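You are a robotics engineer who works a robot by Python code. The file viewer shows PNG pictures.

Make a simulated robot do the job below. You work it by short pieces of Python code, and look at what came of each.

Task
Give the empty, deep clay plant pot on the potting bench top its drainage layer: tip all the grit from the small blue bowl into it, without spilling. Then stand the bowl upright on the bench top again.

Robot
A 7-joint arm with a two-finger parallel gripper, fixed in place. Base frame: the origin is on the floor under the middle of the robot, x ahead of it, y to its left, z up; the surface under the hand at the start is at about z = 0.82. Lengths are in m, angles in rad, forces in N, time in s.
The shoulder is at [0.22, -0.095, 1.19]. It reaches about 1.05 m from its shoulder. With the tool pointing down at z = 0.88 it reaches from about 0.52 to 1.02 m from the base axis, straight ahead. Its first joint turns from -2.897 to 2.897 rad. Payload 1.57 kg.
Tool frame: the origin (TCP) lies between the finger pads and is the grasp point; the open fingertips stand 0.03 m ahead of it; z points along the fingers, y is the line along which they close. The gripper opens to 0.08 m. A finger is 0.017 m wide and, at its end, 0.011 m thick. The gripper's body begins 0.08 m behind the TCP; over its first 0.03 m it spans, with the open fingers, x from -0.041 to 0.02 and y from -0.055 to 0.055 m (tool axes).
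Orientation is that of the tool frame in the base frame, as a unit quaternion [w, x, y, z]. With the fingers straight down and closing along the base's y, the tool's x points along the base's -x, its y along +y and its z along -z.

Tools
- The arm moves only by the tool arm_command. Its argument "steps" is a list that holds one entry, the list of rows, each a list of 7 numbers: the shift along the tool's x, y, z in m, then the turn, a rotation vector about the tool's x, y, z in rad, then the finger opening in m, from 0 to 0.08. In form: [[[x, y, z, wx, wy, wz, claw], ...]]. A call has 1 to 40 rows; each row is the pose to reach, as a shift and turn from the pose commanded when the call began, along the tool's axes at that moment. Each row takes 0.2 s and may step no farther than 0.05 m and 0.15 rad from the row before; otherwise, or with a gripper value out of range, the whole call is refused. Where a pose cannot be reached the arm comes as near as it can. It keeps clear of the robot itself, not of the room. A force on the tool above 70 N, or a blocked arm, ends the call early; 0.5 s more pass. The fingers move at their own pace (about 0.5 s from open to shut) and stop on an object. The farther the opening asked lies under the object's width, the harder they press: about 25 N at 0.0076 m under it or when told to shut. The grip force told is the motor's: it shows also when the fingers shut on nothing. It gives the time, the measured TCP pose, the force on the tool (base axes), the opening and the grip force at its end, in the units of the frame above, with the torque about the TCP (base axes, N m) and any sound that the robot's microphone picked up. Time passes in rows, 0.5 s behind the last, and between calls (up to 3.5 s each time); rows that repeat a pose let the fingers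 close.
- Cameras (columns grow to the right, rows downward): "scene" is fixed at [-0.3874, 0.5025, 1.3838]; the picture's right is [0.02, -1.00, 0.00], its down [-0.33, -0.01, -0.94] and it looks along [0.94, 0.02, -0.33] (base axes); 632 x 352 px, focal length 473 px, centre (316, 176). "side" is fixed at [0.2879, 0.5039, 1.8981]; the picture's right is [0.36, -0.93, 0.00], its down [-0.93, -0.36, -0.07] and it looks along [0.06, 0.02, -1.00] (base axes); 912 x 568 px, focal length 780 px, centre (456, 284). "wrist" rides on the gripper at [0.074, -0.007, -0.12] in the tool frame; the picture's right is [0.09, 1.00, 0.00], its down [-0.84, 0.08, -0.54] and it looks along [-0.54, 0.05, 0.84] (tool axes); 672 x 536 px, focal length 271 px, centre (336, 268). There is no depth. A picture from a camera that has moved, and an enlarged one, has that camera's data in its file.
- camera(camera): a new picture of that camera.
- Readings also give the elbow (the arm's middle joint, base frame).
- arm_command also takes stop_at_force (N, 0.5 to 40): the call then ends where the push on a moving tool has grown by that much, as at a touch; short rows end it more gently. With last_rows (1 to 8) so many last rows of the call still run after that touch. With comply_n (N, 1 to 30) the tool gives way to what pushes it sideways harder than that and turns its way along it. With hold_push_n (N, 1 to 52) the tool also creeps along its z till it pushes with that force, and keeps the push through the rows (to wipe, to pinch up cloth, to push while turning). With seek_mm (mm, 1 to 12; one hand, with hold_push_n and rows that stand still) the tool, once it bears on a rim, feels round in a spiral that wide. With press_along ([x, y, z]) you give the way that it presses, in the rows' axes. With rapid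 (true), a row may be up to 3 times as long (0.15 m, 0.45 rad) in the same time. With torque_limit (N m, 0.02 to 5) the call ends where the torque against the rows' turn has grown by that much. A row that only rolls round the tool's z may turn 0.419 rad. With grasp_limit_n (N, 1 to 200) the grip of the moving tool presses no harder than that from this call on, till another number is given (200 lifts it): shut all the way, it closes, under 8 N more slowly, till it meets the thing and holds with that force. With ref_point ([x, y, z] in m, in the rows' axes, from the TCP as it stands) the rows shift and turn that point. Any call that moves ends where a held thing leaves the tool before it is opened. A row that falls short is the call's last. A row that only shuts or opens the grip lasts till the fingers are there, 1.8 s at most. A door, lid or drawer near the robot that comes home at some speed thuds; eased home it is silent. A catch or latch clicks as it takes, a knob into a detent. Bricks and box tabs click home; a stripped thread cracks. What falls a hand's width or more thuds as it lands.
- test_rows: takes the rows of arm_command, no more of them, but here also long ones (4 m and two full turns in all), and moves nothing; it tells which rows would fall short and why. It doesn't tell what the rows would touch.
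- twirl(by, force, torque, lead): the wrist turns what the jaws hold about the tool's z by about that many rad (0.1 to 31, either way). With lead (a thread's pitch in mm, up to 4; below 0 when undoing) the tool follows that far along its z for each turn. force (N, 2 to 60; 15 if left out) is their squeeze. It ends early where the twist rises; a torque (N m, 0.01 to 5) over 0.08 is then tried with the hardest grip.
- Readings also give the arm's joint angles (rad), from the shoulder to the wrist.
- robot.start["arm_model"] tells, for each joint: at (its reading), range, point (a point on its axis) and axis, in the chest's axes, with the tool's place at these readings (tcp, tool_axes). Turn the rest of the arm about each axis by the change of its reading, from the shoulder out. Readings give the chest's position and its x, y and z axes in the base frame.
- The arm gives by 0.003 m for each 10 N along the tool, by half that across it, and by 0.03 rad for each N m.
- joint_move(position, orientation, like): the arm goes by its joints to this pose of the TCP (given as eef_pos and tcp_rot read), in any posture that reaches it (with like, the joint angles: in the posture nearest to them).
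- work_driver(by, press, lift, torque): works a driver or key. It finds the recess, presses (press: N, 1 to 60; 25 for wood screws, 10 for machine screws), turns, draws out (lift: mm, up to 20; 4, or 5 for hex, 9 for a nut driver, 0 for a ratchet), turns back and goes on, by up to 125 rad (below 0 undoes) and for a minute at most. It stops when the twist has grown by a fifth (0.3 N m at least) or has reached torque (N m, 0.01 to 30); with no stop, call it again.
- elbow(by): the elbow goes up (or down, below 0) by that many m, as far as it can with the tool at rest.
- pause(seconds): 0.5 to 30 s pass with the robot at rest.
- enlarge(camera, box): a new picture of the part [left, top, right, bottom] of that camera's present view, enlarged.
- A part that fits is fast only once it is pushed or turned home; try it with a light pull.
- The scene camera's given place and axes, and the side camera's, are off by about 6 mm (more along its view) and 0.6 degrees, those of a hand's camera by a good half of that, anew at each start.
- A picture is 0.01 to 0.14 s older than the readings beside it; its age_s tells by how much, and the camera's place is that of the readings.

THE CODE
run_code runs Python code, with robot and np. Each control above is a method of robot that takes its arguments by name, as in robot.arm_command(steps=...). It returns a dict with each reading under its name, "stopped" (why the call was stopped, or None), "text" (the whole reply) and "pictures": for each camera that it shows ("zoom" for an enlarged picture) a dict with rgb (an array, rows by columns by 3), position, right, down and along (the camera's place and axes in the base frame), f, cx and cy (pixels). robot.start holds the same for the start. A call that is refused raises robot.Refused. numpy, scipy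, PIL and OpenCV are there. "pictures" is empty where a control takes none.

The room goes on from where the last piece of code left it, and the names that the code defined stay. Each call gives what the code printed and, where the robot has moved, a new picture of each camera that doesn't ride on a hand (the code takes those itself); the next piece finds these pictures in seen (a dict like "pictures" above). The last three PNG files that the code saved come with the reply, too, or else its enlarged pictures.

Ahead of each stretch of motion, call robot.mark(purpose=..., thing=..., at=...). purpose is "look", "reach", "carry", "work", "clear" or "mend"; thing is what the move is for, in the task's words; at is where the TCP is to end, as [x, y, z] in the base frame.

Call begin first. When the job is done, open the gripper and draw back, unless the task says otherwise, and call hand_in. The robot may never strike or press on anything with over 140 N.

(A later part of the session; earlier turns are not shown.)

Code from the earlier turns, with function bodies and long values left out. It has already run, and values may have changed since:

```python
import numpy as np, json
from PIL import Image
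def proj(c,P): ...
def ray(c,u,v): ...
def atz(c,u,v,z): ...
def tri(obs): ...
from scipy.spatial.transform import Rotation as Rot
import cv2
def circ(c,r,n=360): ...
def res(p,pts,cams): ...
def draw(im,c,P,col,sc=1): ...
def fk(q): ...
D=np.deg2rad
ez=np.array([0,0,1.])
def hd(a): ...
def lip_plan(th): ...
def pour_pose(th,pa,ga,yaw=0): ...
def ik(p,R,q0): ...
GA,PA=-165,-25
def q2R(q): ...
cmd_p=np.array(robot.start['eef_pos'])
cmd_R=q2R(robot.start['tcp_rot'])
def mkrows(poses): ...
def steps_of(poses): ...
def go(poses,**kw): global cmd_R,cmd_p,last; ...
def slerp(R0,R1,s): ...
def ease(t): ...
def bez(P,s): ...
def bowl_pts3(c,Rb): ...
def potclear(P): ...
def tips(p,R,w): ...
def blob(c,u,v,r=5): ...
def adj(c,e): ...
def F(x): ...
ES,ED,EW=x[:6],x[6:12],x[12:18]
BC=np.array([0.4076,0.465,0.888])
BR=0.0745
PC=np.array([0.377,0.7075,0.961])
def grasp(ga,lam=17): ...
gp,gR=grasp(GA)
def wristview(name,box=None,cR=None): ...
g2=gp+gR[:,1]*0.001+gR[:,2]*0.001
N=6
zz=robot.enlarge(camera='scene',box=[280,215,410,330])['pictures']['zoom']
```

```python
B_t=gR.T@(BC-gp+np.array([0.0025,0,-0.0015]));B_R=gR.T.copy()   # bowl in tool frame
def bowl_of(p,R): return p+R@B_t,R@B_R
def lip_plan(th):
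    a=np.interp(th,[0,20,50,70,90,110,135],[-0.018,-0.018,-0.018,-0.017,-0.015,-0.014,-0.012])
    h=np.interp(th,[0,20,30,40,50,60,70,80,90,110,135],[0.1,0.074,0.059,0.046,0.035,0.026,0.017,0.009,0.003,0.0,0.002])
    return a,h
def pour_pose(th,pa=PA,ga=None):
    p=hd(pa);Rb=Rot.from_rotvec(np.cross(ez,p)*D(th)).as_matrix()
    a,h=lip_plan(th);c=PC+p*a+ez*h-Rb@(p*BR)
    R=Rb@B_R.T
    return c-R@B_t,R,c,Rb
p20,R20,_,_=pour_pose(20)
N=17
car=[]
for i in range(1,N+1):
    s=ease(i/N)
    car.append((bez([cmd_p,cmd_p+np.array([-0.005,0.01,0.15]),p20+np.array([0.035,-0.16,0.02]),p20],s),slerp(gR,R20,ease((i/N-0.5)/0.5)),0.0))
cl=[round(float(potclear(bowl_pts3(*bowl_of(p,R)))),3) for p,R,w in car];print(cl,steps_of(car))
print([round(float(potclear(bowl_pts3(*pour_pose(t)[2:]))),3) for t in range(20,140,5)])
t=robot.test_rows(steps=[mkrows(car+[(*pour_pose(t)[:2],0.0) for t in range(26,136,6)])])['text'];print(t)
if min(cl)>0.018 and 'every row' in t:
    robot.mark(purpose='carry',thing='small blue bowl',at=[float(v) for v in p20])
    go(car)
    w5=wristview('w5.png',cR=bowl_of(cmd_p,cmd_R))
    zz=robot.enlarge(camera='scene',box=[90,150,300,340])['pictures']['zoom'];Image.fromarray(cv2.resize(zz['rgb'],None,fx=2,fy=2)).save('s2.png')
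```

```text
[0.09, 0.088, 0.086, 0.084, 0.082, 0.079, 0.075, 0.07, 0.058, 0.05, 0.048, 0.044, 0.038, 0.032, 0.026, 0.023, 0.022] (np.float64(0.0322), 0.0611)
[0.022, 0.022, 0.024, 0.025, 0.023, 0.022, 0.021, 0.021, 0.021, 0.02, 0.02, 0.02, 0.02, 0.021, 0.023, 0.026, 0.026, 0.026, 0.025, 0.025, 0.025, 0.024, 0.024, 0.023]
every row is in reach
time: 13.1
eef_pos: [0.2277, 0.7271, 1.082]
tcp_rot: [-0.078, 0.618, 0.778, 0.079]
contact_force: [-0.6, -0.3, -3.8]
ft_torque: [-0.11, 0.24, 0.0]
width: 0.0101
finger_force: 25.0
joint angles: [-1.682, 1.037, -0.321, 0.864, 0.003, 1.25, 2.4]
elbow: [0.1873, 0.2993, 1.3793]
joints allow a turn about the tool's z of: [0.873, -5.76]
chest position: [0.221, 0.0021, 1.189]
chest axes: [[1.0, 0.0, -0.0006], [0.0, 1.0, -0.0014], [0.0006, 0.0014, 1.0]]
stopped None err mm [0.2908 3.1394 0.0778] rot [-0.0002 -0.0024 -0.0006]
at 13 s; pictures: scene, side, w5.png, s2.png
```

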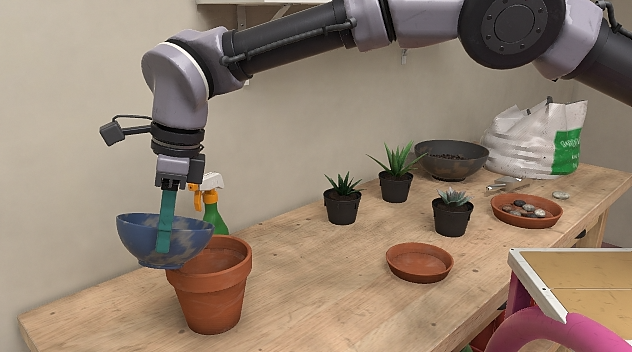

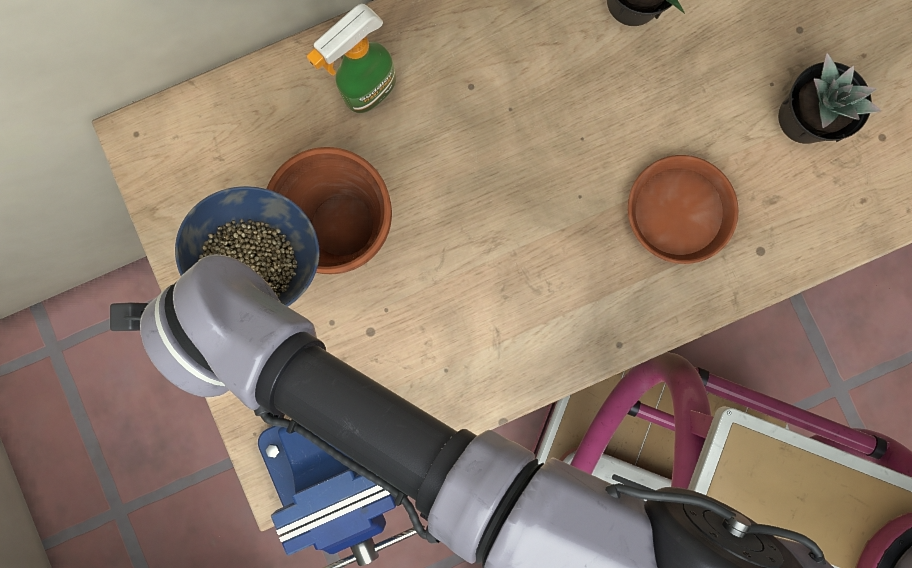

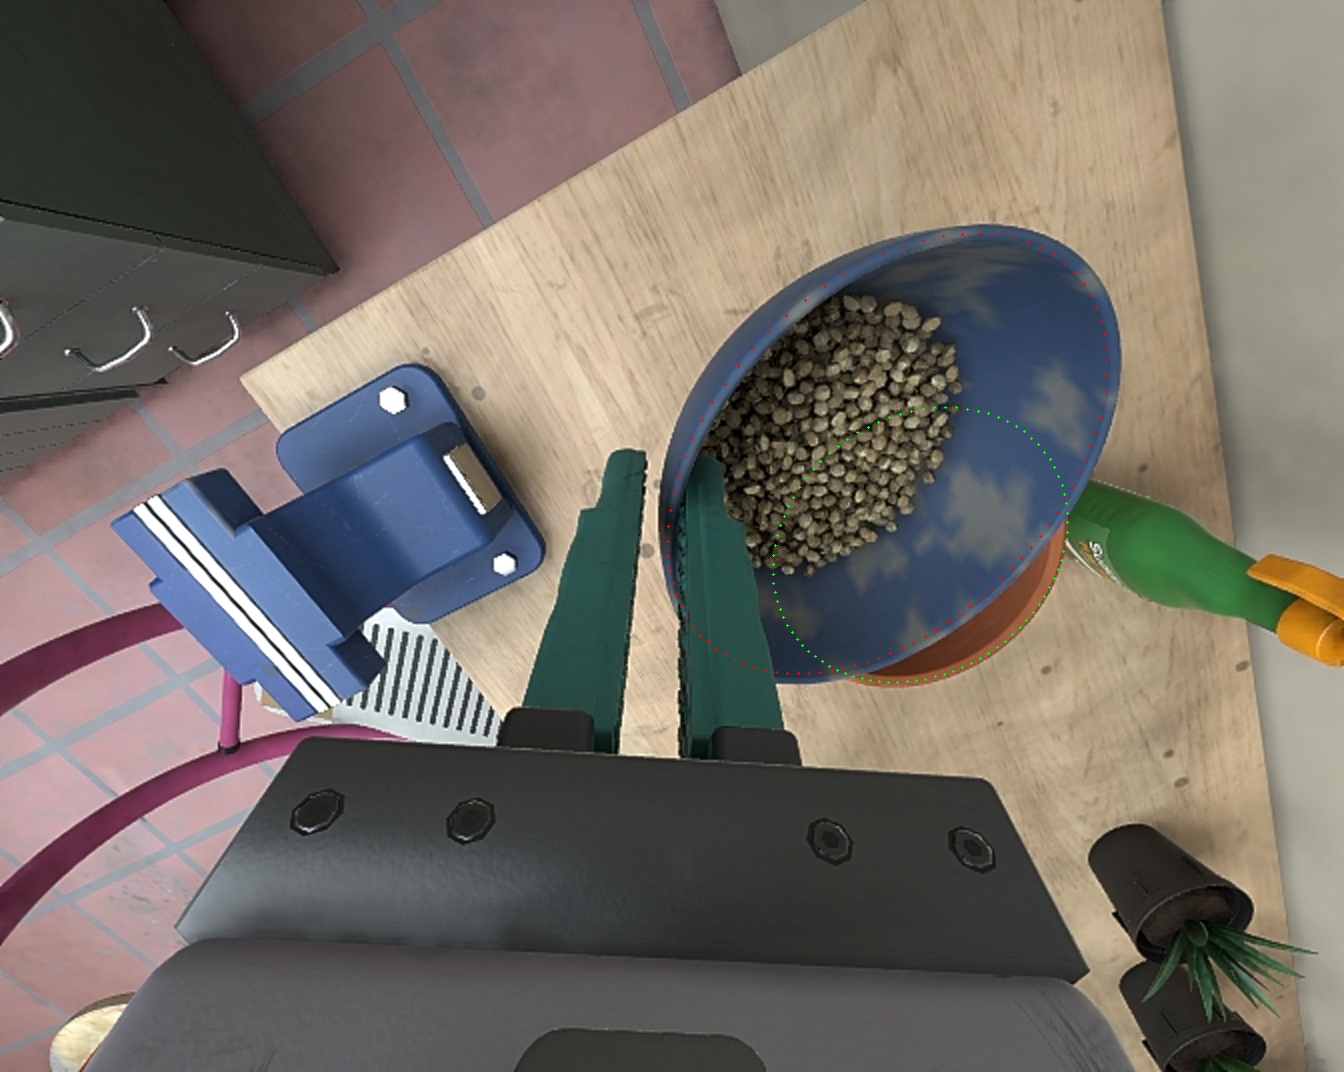

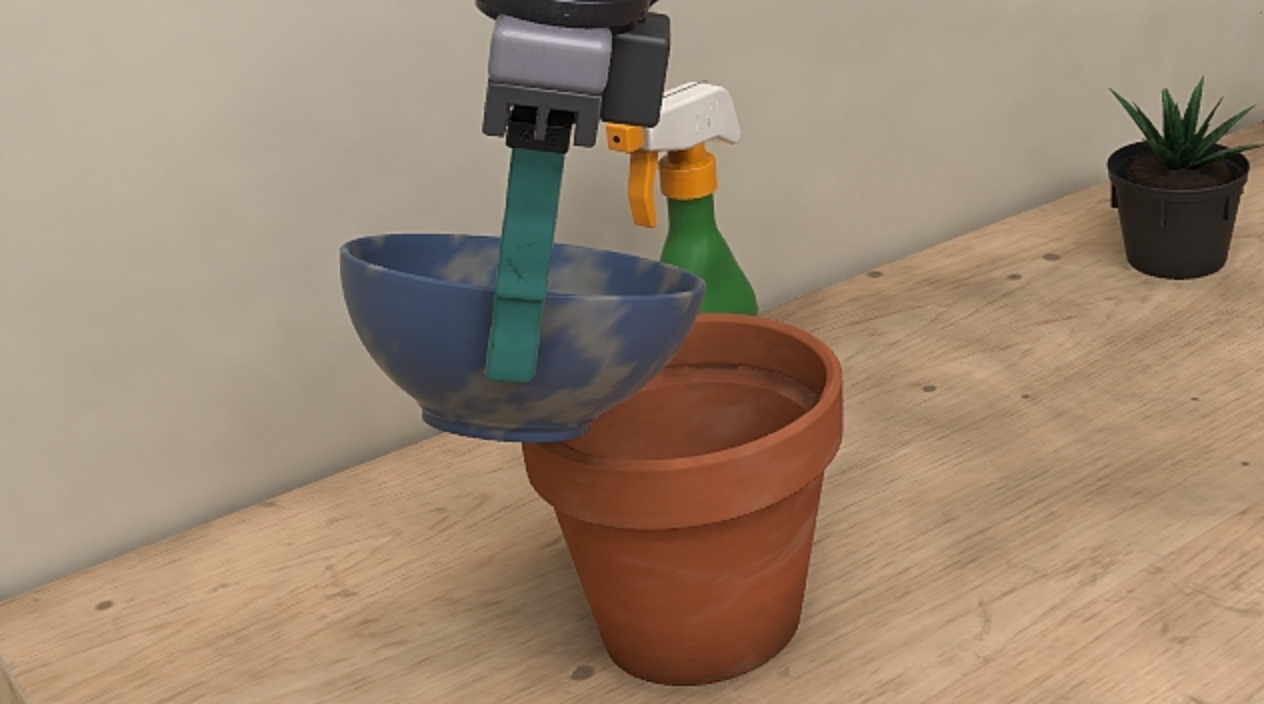

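```python
robot.mark(purpose='work',thing='grit from the small blue bowl into the clay plant pot',at=[float(v) for v in pour_pose(125)[0]])
ths=[21.5,24.5,28,32,36,39.5,43,46,48.5,51,53,55,57,58.5,60,61.5,63,64,65]
go([(*pour_pose(t)[:2],0.0) for t in ths])
w6=wristview('w6.png',box=[280,90,620,400],cR=bowl_of(cmd_p,cmd_R))
zz=robot.enlarge(camera='scene',box=[90,150,300,340])['pictures']['zoom'];Image.fromarray(cv2.resize(zz['rgb'],None,fx=2,fy=2)).save('s2.png')
```

```text
time: 17.4
eef_pos: [0.2916, 0.6957, 1.1042]
tcp_rot: [-0.443, 0.586, 0.678, -0.018]
contact_force: [0.4, -0.6, -4.3]
ft_torque: [-0.23, 0.08, 0.0]
width: 0.0101
finger_force: 24.8
joint angles: [-1.133, 0.922, 0.248, 1.258, 0.674, 0.988, 1.81]
elbow: [0.369, 0.2441, 1.4236]
joints allow a turn about the tool's z of: [1.396, -5.76]
chest position: [0.2212, 0.0019, 1.1889]
chest axes: [[1.0, 0.0, -0.0008], [0.0, 1.0, -0.0011], [0.0008, 0.0011, 1.0]]
stopped None err mm [0.3836 1.4932 0.4637] rot [-0.0031  0.0031 -0.0004]
at 18 s; pictures: scene, side, w6.png, s2.png
```

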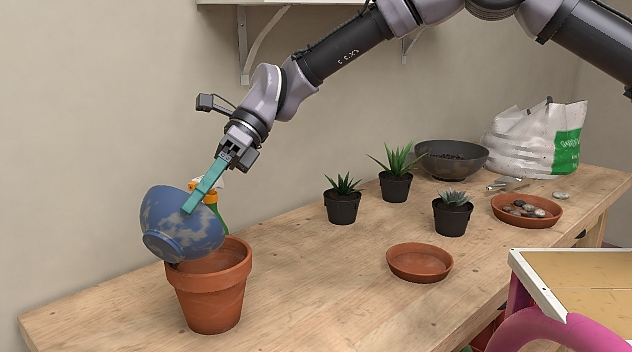

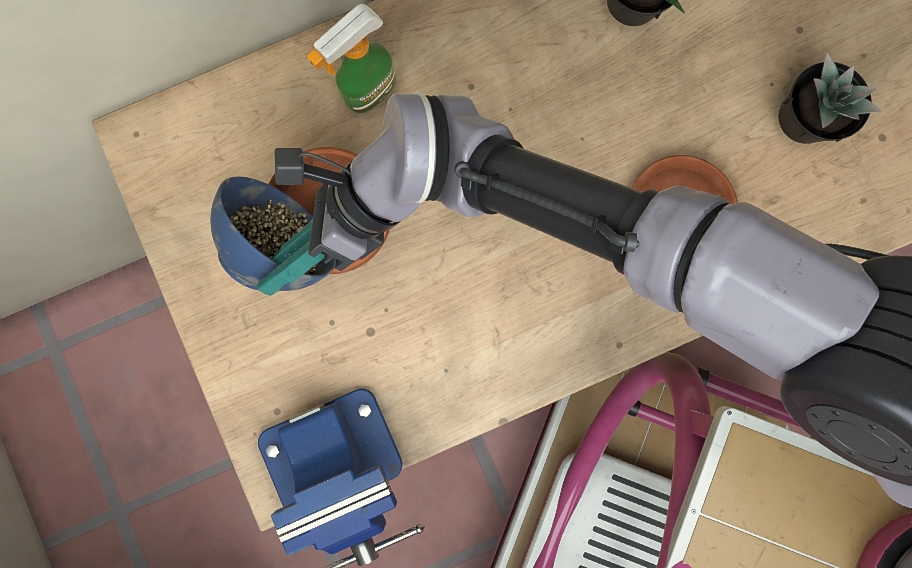

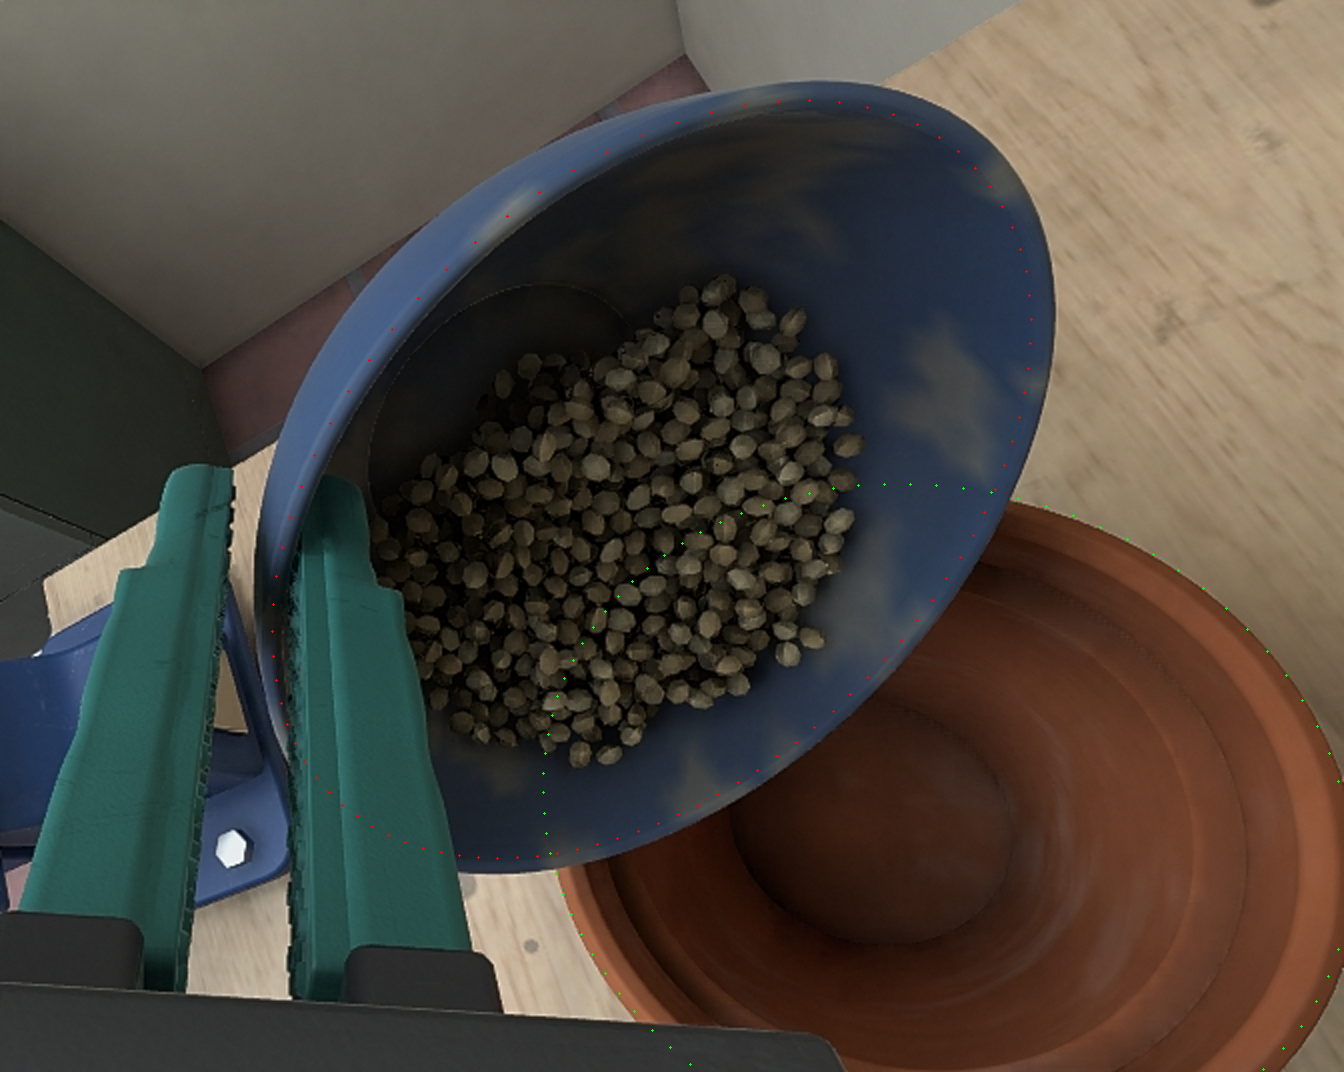

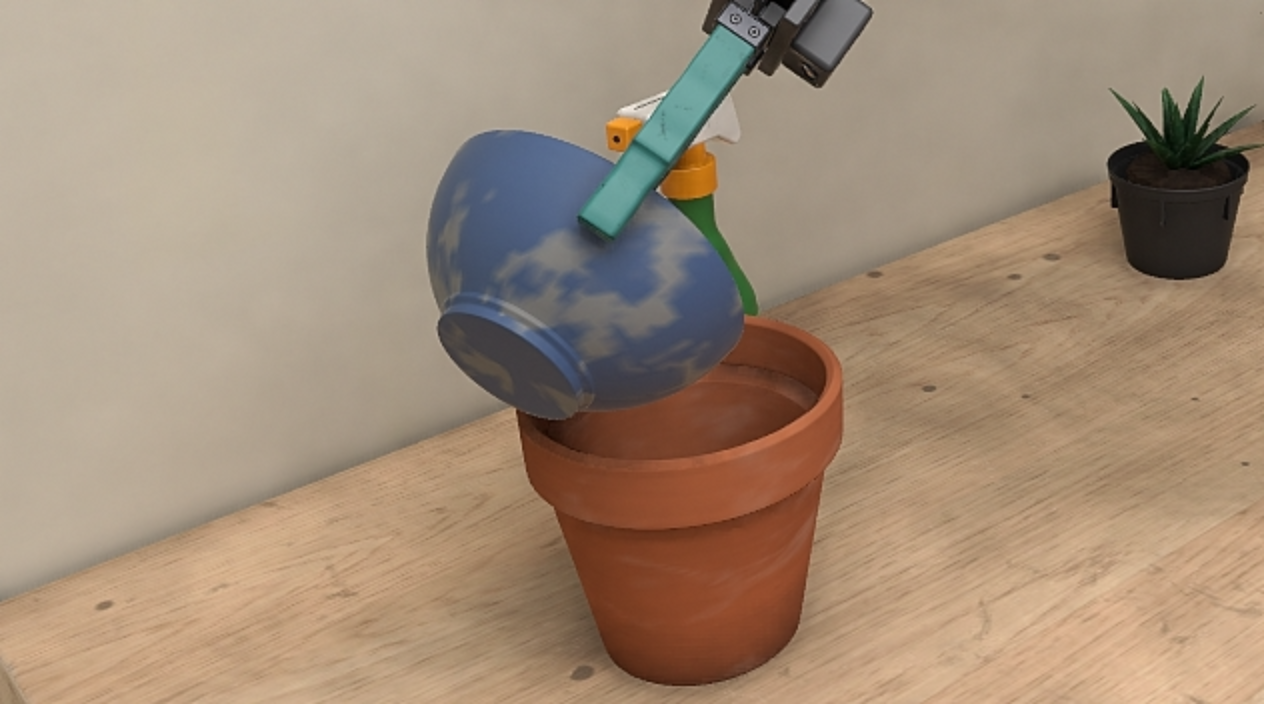

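```python
def lip_plan(th):
    a=np.interp(th,[0,20,50,65,80,90,110,135],[-0.018,-0.018,-0.018,-0.01725,-0.009,-0.008,-0.010,-0.012])
    h=np.interp(th,[0,20,30,40,50,60,65,70,80,90,110,135],[0.1,0.074,0.059,0.046,0.035,0.026,0.0215,0.016,0.005,-0.003,-0.006,-0.003])
    return a,h
print([round(float(potclear(bowl_pts3(*pour_pose(t)[2:]))),3) for t in range(65,140,5)])
ths=np.linspace(65,95,31)[1:]
go([(*pour_pose(t)[:2],0.0) for t in ths])
w6=wristview('w6.png',box=[280,70,672,400],cR=bowl_of(cmd_p,cmd_R))
zz=robot.enlarge(camera='scene',box=[90,150,300,340])['pictures']['zoom'];Image.fromarray(cv2.resize(zz['rgb'],None,fx=2,fy=2)).save('s2.png')
```

```text
[0.02, 0.02, 0.02, 0.02, 0.021, 0.023, 0.023, 0.023, 0.022, 0.021, 0.021, 0.021, 0.02, 0.02, 0.019]
time: 25.2
eef_pos: [0.3602, 0.6618, 1.0921]
tcp_rot: [0.652, -0.514, -0.553, 0.079]
contact_force: [0.9, -0.7, -4.3]
ft_torque: [-0.23, -0.08, 0.01]
width: 0.0101
finger_force: 24.7
joint angles: [-0.808, 1.131, 0.527, 1.29, 0.843, 1.253, 1.381]
elbow: [0.4859, 0.2134, 1.3443]
joints allow a turn about the tool's z of: [1.745, -5.411]
chest position: [0.2213, 0.0017, 1.1889]
chest axes: [[1.0, 0.0, -0.001], [0.0, 1.0, -0.001], [0.001, 0.001, 1.0]]
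stopped None err mm [-0.5488  0.0167  2.4171] rot [-0.0007  0.0022 -0.0013]
at 25 s; pictures: scene, side, w6.png, s2.png
```

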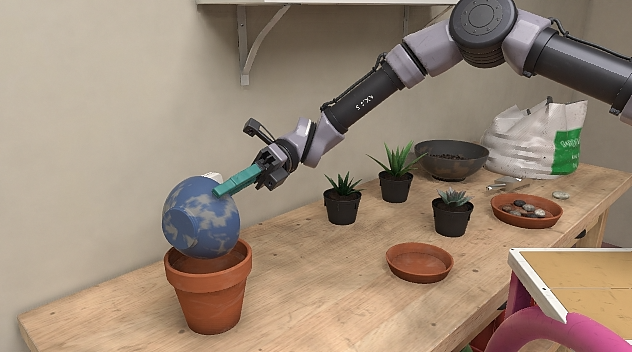

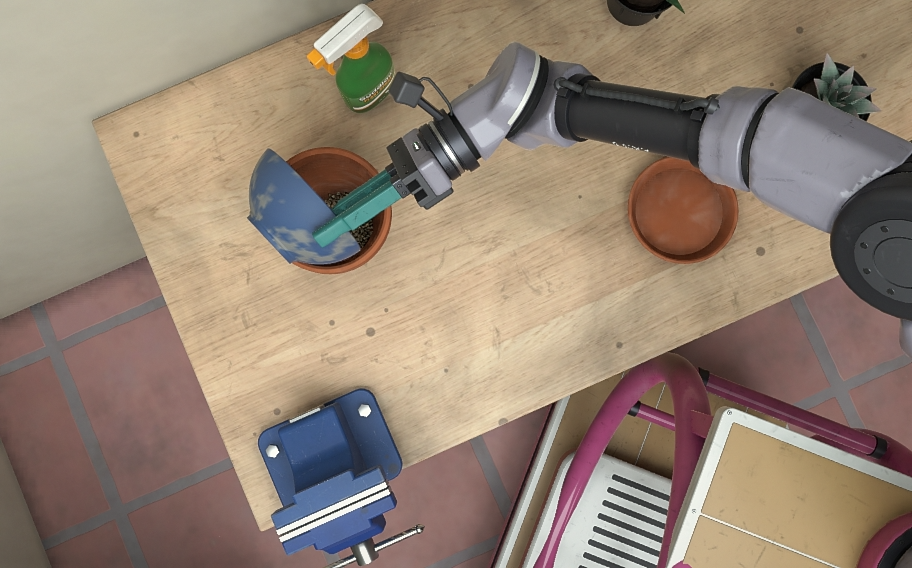

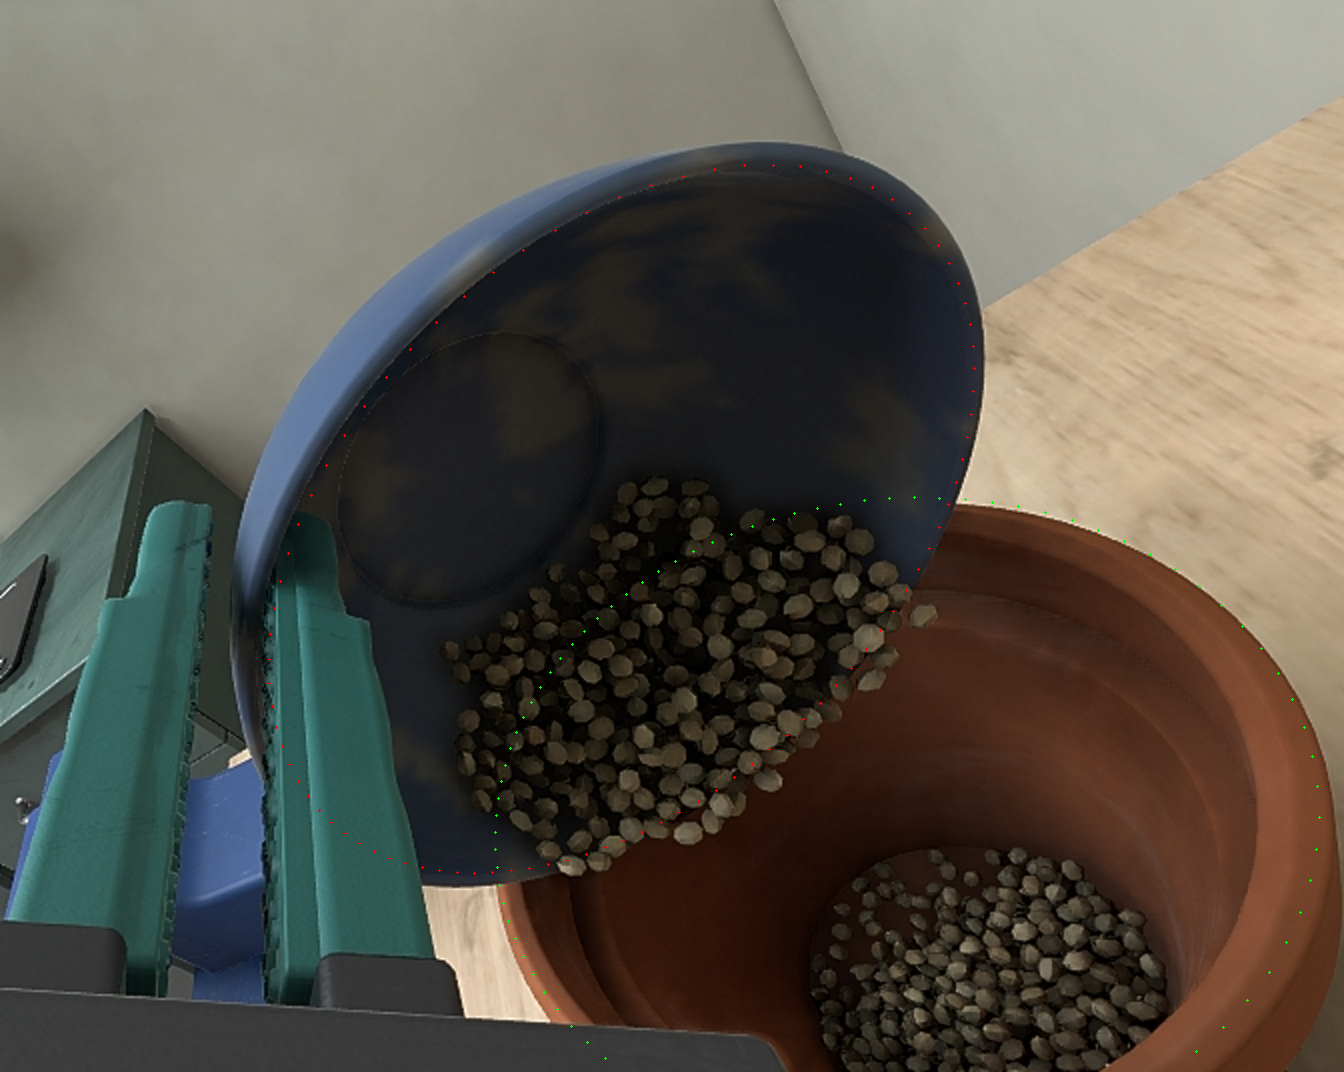

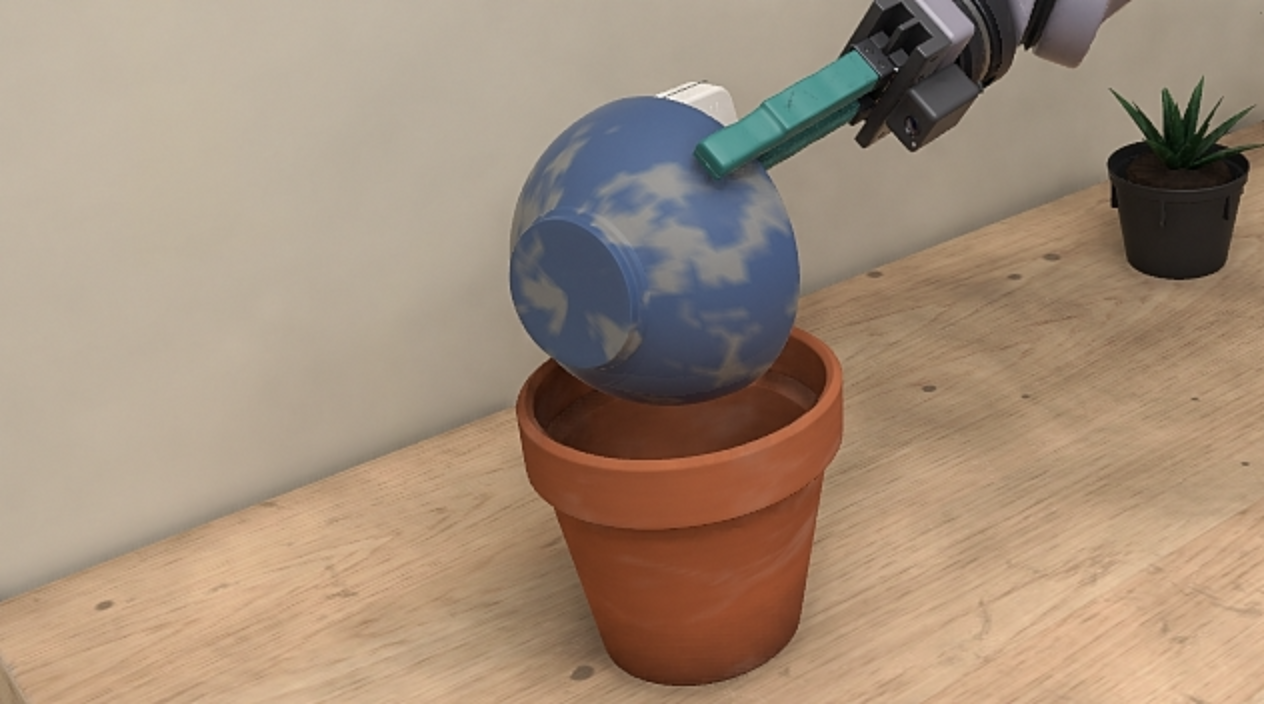

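```python
ths=np.linspace(95,126,27)[1:]
go([(*pour_pose(t)[:2],0.0) for t in ths])
w6=wristview('w6.png',box=[280,70,672,440],cR=bowl_of(cmd_p,cmd_R))
zz=robot.enlarge(camera='scene',box=[130,150,370,340])['pictures']['zoom'];Image.fromarray(cv2.resize(zz['rgb'],None,fx=2,fy=2)).save('s2.png')
```

```text
time: 30.9
eef_pos: [0.4178, 0.6346, 1.0655]
tcp_rot: [0.82, -0.401, -0.385, 0.137]
contact_force: [-0.2, 0.3, -3.1]
ft_torque: [-0.21, -0.1, 0.0]
width: 0.01
finger_force: 24.9
joint angles: [-0.674, 1.461, 0.719, 1.134, 0.764, 1.669, 1.159]
elbow: [0.5454, 0.2002, 1.2047]
joints allow a turn about the tool's z of: [2.094, -4.887]
chest position: [0.2214, 0.0016, 1.1889]
chest axes: [[1.0, 0.0, -0.0011], [0.0, 1.0, -0.0009], [0.0011, 0.0009, 1.0]]
stopped None err mm [-0.5519 -0.3225  1.8058] rot [ 0.0024 -0.0002 -0.    ]
at 31 s; pictures: scene, side, w6.png, s2.png
```

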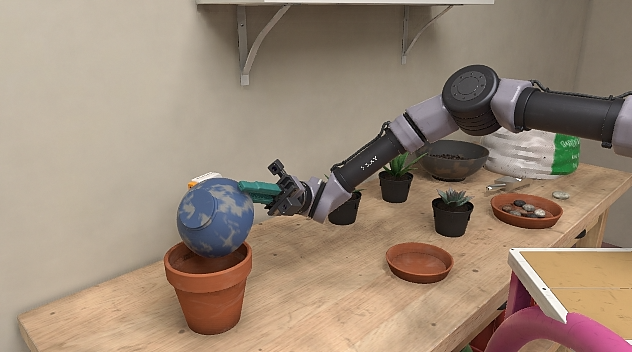

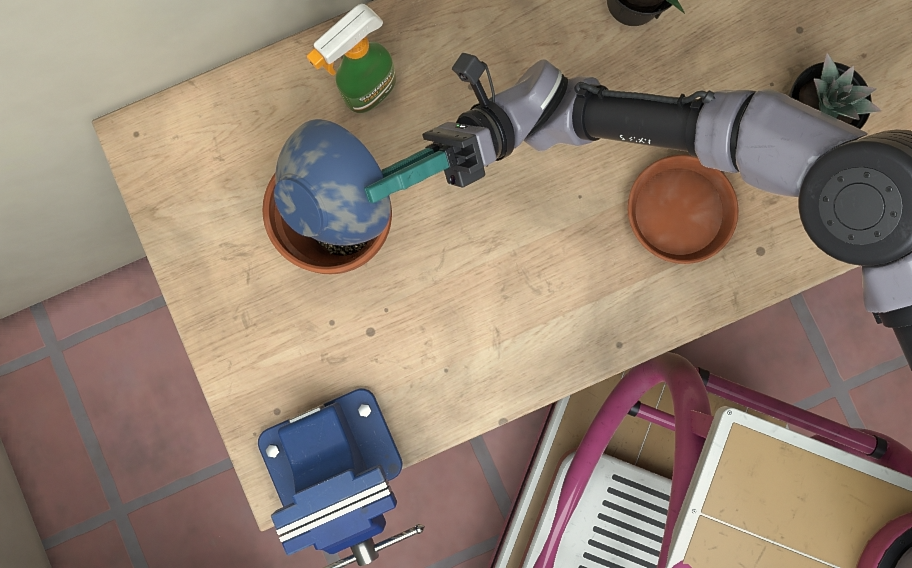

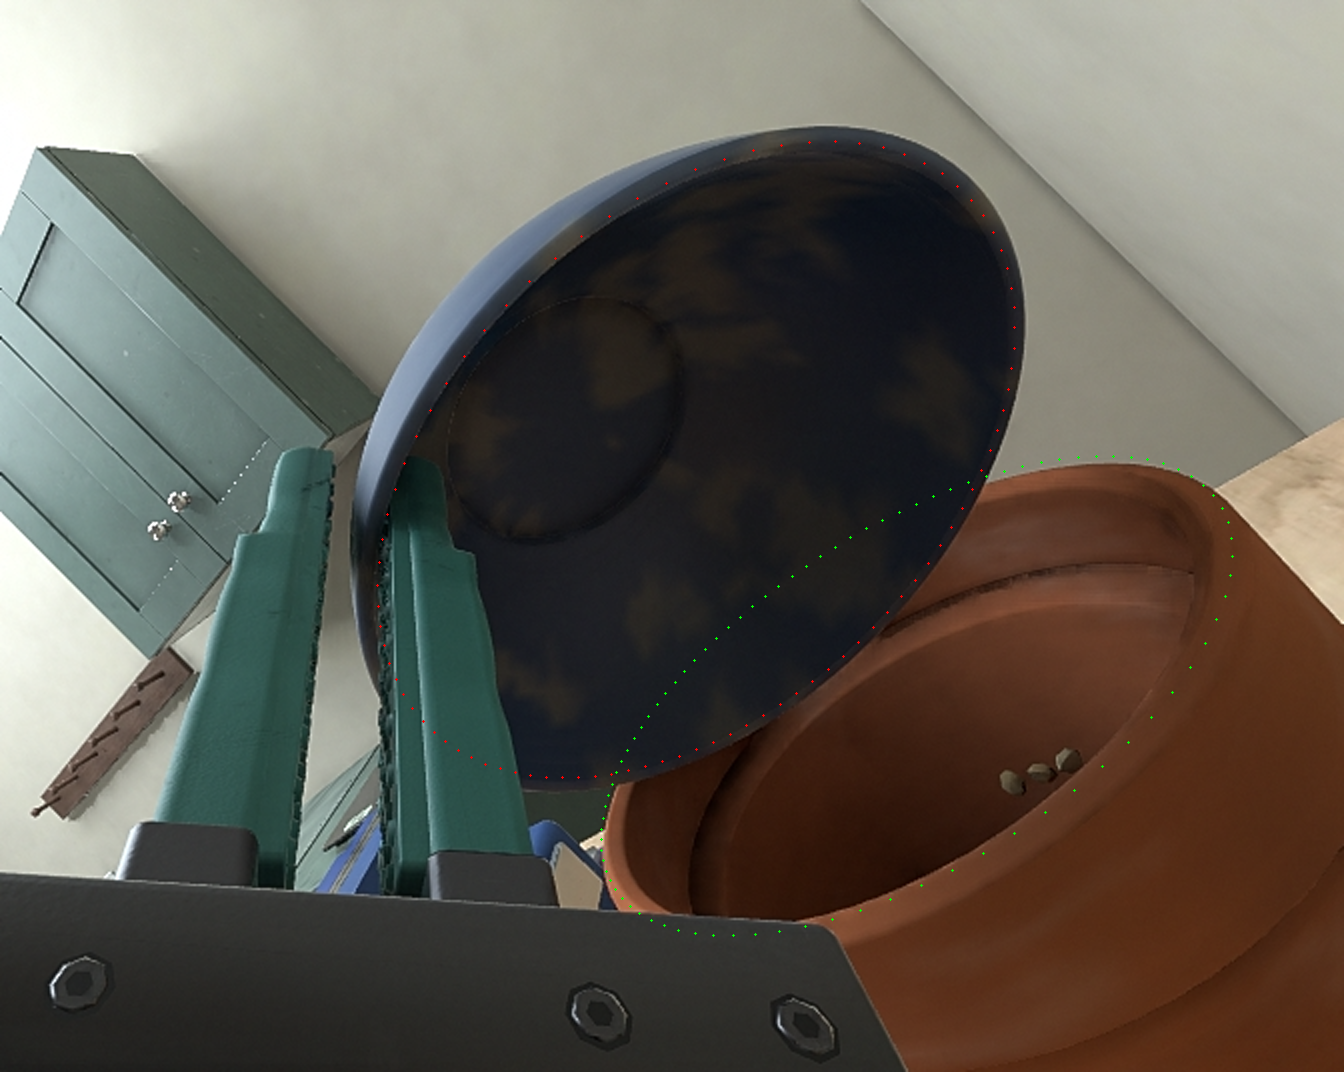

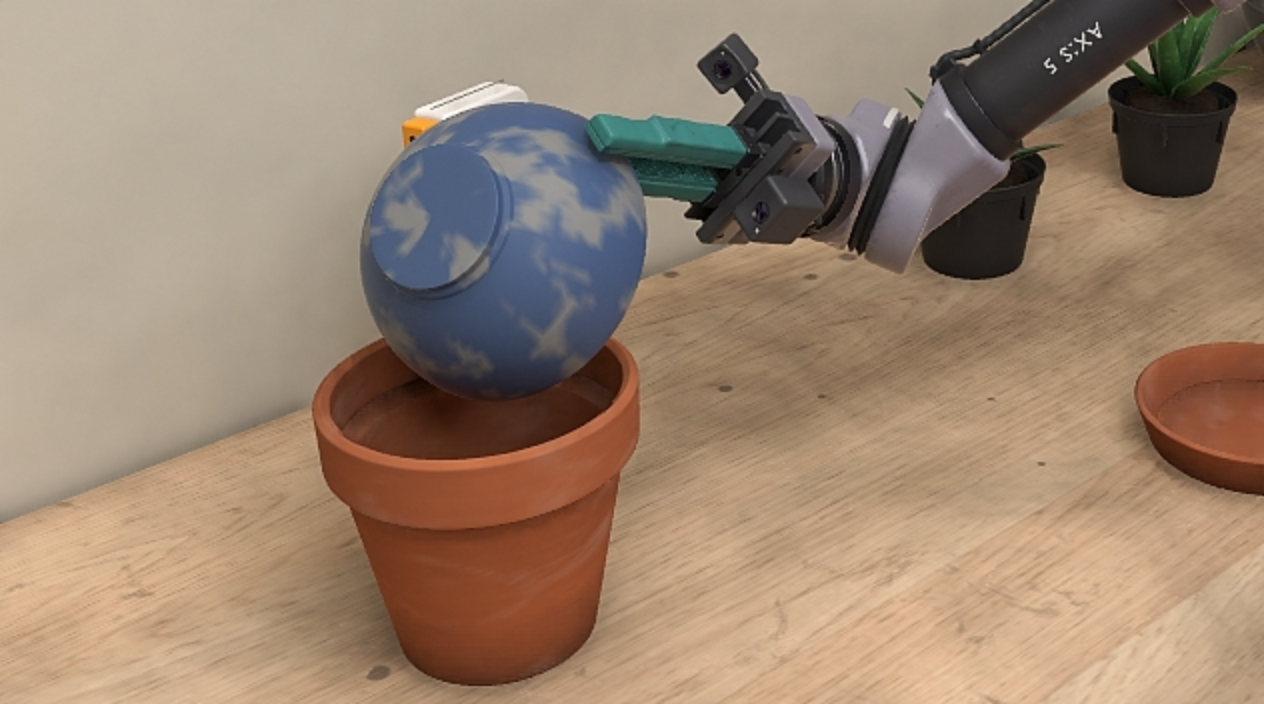

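```python
c=robot.enlarge(camera='wrist',box=[300,90,672,440])['pictures']['zoom']
o=(255*(c['rgb']/255.)**0.55).astype(np.uint8);Image.fromarray(cv2.resize(o,None,fx=2,fy=2,interpolation=cv2.INTER_CUBIC)).save('w7.png')
c0,Rb0=bowl_of(cmd_p,cmd_R);c1=BC+ez*0.018
N=26;back=[]
for i in range(1,N+1):
    t=i/N;s=ease(t)
    th=126*(1-ease(t/0.93))
    Rb=Rot.from_rotvec(np.cross(ez,hd(PA))*D(th)).as_matrix()
    cc_=bez([c0,c0+np.array([-0.01,-0.03,0.075]),c1+np.array([0,0.0,0.22]),c1],s)
    R=Rb@B_R.T;back.append((cc_-R@B_t,R,0.0))
print([round(float(potclear(bowl_pts3(*bowl_of(p,R)))),3) for p,R,w in back],steps_of(back))
print(np.array([p-R[:,2]*0.225 for p,R,w in back])[::3])
print(robot.test_rows(steps=[mkrows(back+[(back[-1][0]-ez*0.022,gR,0.0)])])['text'])
```

```text
[0.02, 0.021, 0.022, 0.022, 0.023, 0.023, 0.023, 0.025, 0.03, 0.037, 0.044, 0.052, 0.057, 0.06, 0.066, 0.074, 0.078, 0.081, 0.084, 0.086, 0.088, 0.091, 0.092, 0.093, 0.093, 0.093] (np.float64(0.0249), 0.1362)
[[0.5853 0.5099 0.9816]
 [0.5863 0.5015 1.0306]
 [0.5757 0.4832 1.1201]
 [0.5383 0.4587 1.2181]
 [0.4722 0.436  1.2839]
 [0.3929 0.4225 1.2893]
 [0.3234 0.4208 1.2381]
 [0.2805 0.4266 1.1669]
 [0.2706 0.429  1.1255]]
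every row is in reach
at 31 s; pictures: scene, side, w7.png
```

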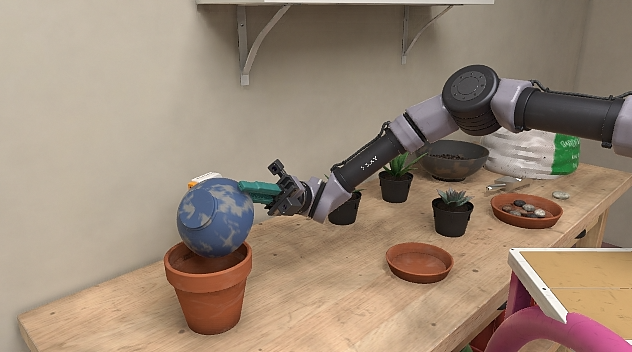

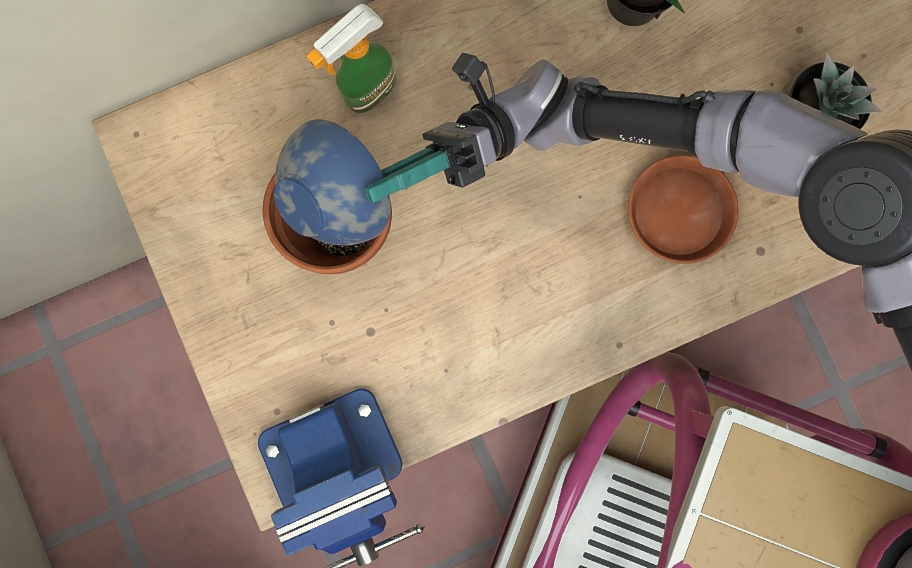

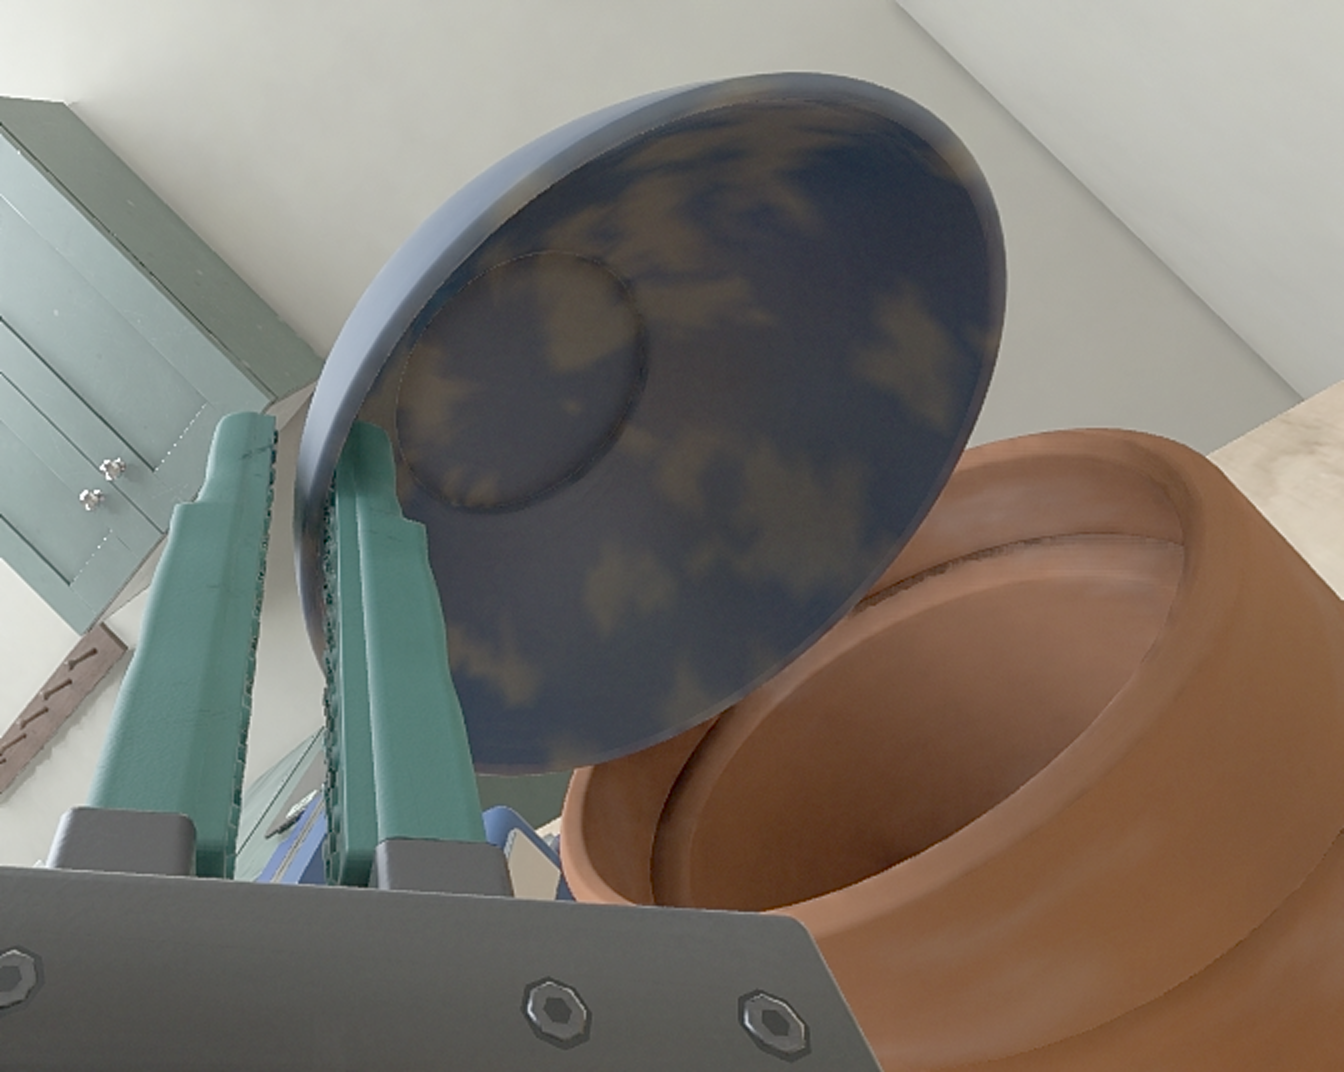

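```python
robot.mark(purpose='carry',thing='small blue bowl',at=[float(v) for v in back[-1][0]-ez*0.018])
go(back)
w8=wristview('w8.png',box=[280,90,580,350],cR=bowl_of(cmd_p,cmd_R))
zz=robot.enlarge(camera='scene',box=[280,225,410,335])['pictures']['zoom'];Image.fromarray(zz['rgb']).save('s2.png')
```

```text
time: 37.0
eef_pos: [0.3324, 0.4462, 0.9108]
tcp_rot: [0.088, 0.602, 0.785, 0.117]
contact_force: [0.2, -0.4, -4.0]
ft_torque: [-0.02, 0.24, 0.03]
width: 0.0101
finger_force: 25.1
joint angles: [-1.84, 0.855, -0.464, 1.951, 0.126, 0.353, 2.555]
elbow: [0.1465, 0.2484, 1.447]
joints allow a turn about the tool's z of: [1.047, -6.283]
chest position: [0.2206, -0.0, 1.189]
chest axes: [[1.0, 0.0, -0.0006], [0.0, 1.0, -0.0008], [0.0006, 0.0008, 1.0]]
stopped None err mm [-1.7045  0.2232  3.3   ] rot [0.0019 0.0035 0.001 ]
at 37 s; pictures: scene, side, w8.png, s2.png
```

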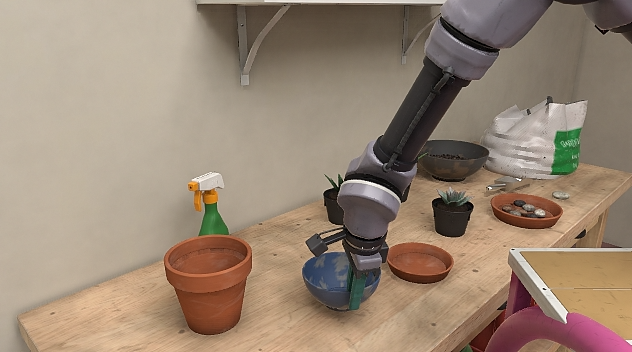

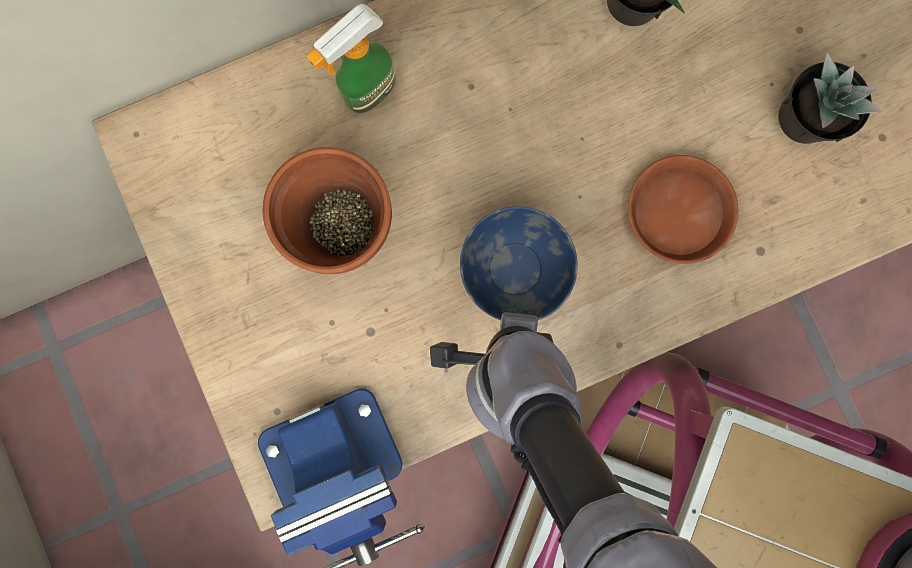

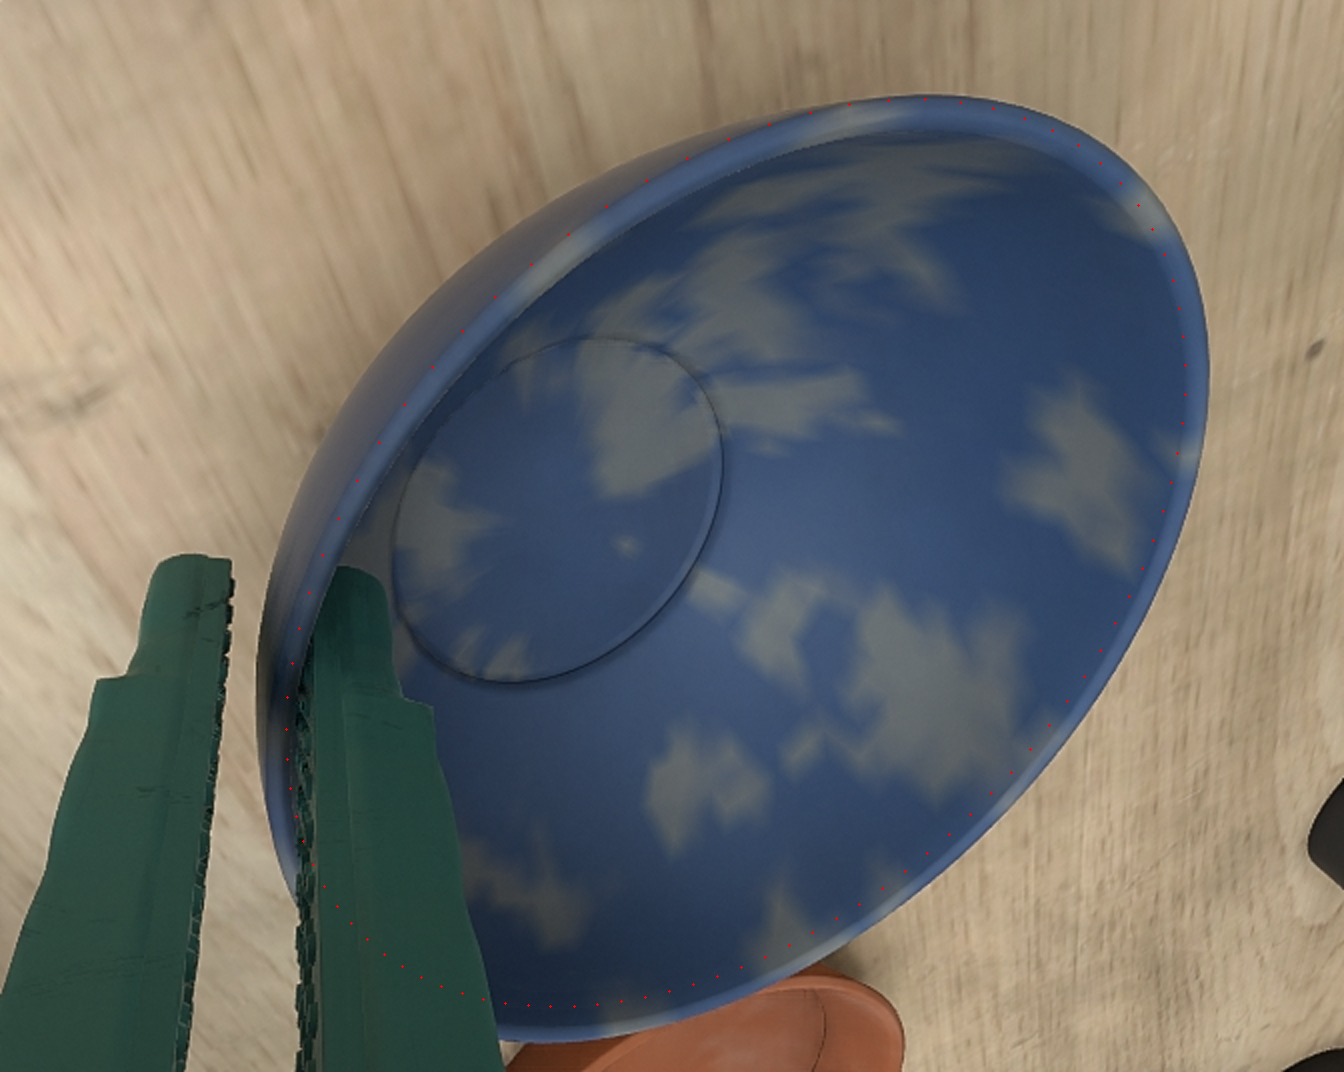

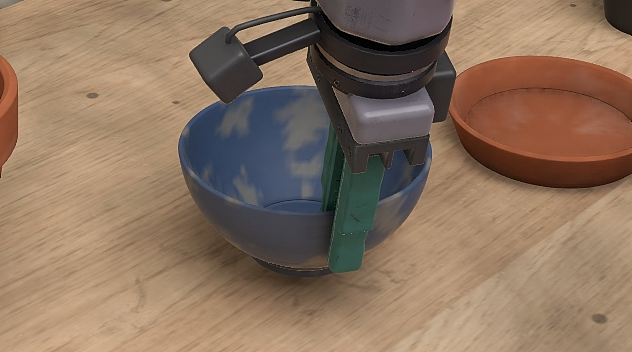

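```python
p0=cmd_p.copy()
go([(p0-ez*d,gR,0.0) for d in (0.004,0.009,0.013,0.016,0.018,0.0195,0.021,0.022)],stop_at_force=3.5)
zz=robot.enlarge(camera='scene',box=[290,240,400,330])['pictures']['zoom'];Image.fromarray(zz['rgb']).save('s2.png')
```

```text
time: 39.0
eef_pos: [0.3342, 0.4468, 0.8884]
tcp_rot: [0.091, 0.601, 0.785, 0.119]
contact_force: [0.4, -0.7, -1.8]
ft_torque: [0.0, 0.04, 0.0]
width: 0.01
finger_force: 25.0
joint angles: [-1.833, 0.902, -0.454, 1.941, 0.15, 0.312, 2.564]
elbow: [0.1401, 0.2624, 1.433]
joints allow a turn about the tool's z of: [1.047, -6.283]
chest position: [0.2206, -0.0, 1.189]
chest axes: [[1.0, 0.0, -0.0006], [0.0, 1.0, -0.0008], [0.0006, 0.0008, 1.0]]
stopped None err mm [0.0955 0.8232 2.9   ] rot [ 0.0012 -0.0039  0.0022]
at 39 s; pictures: scene, side, s2.png
```

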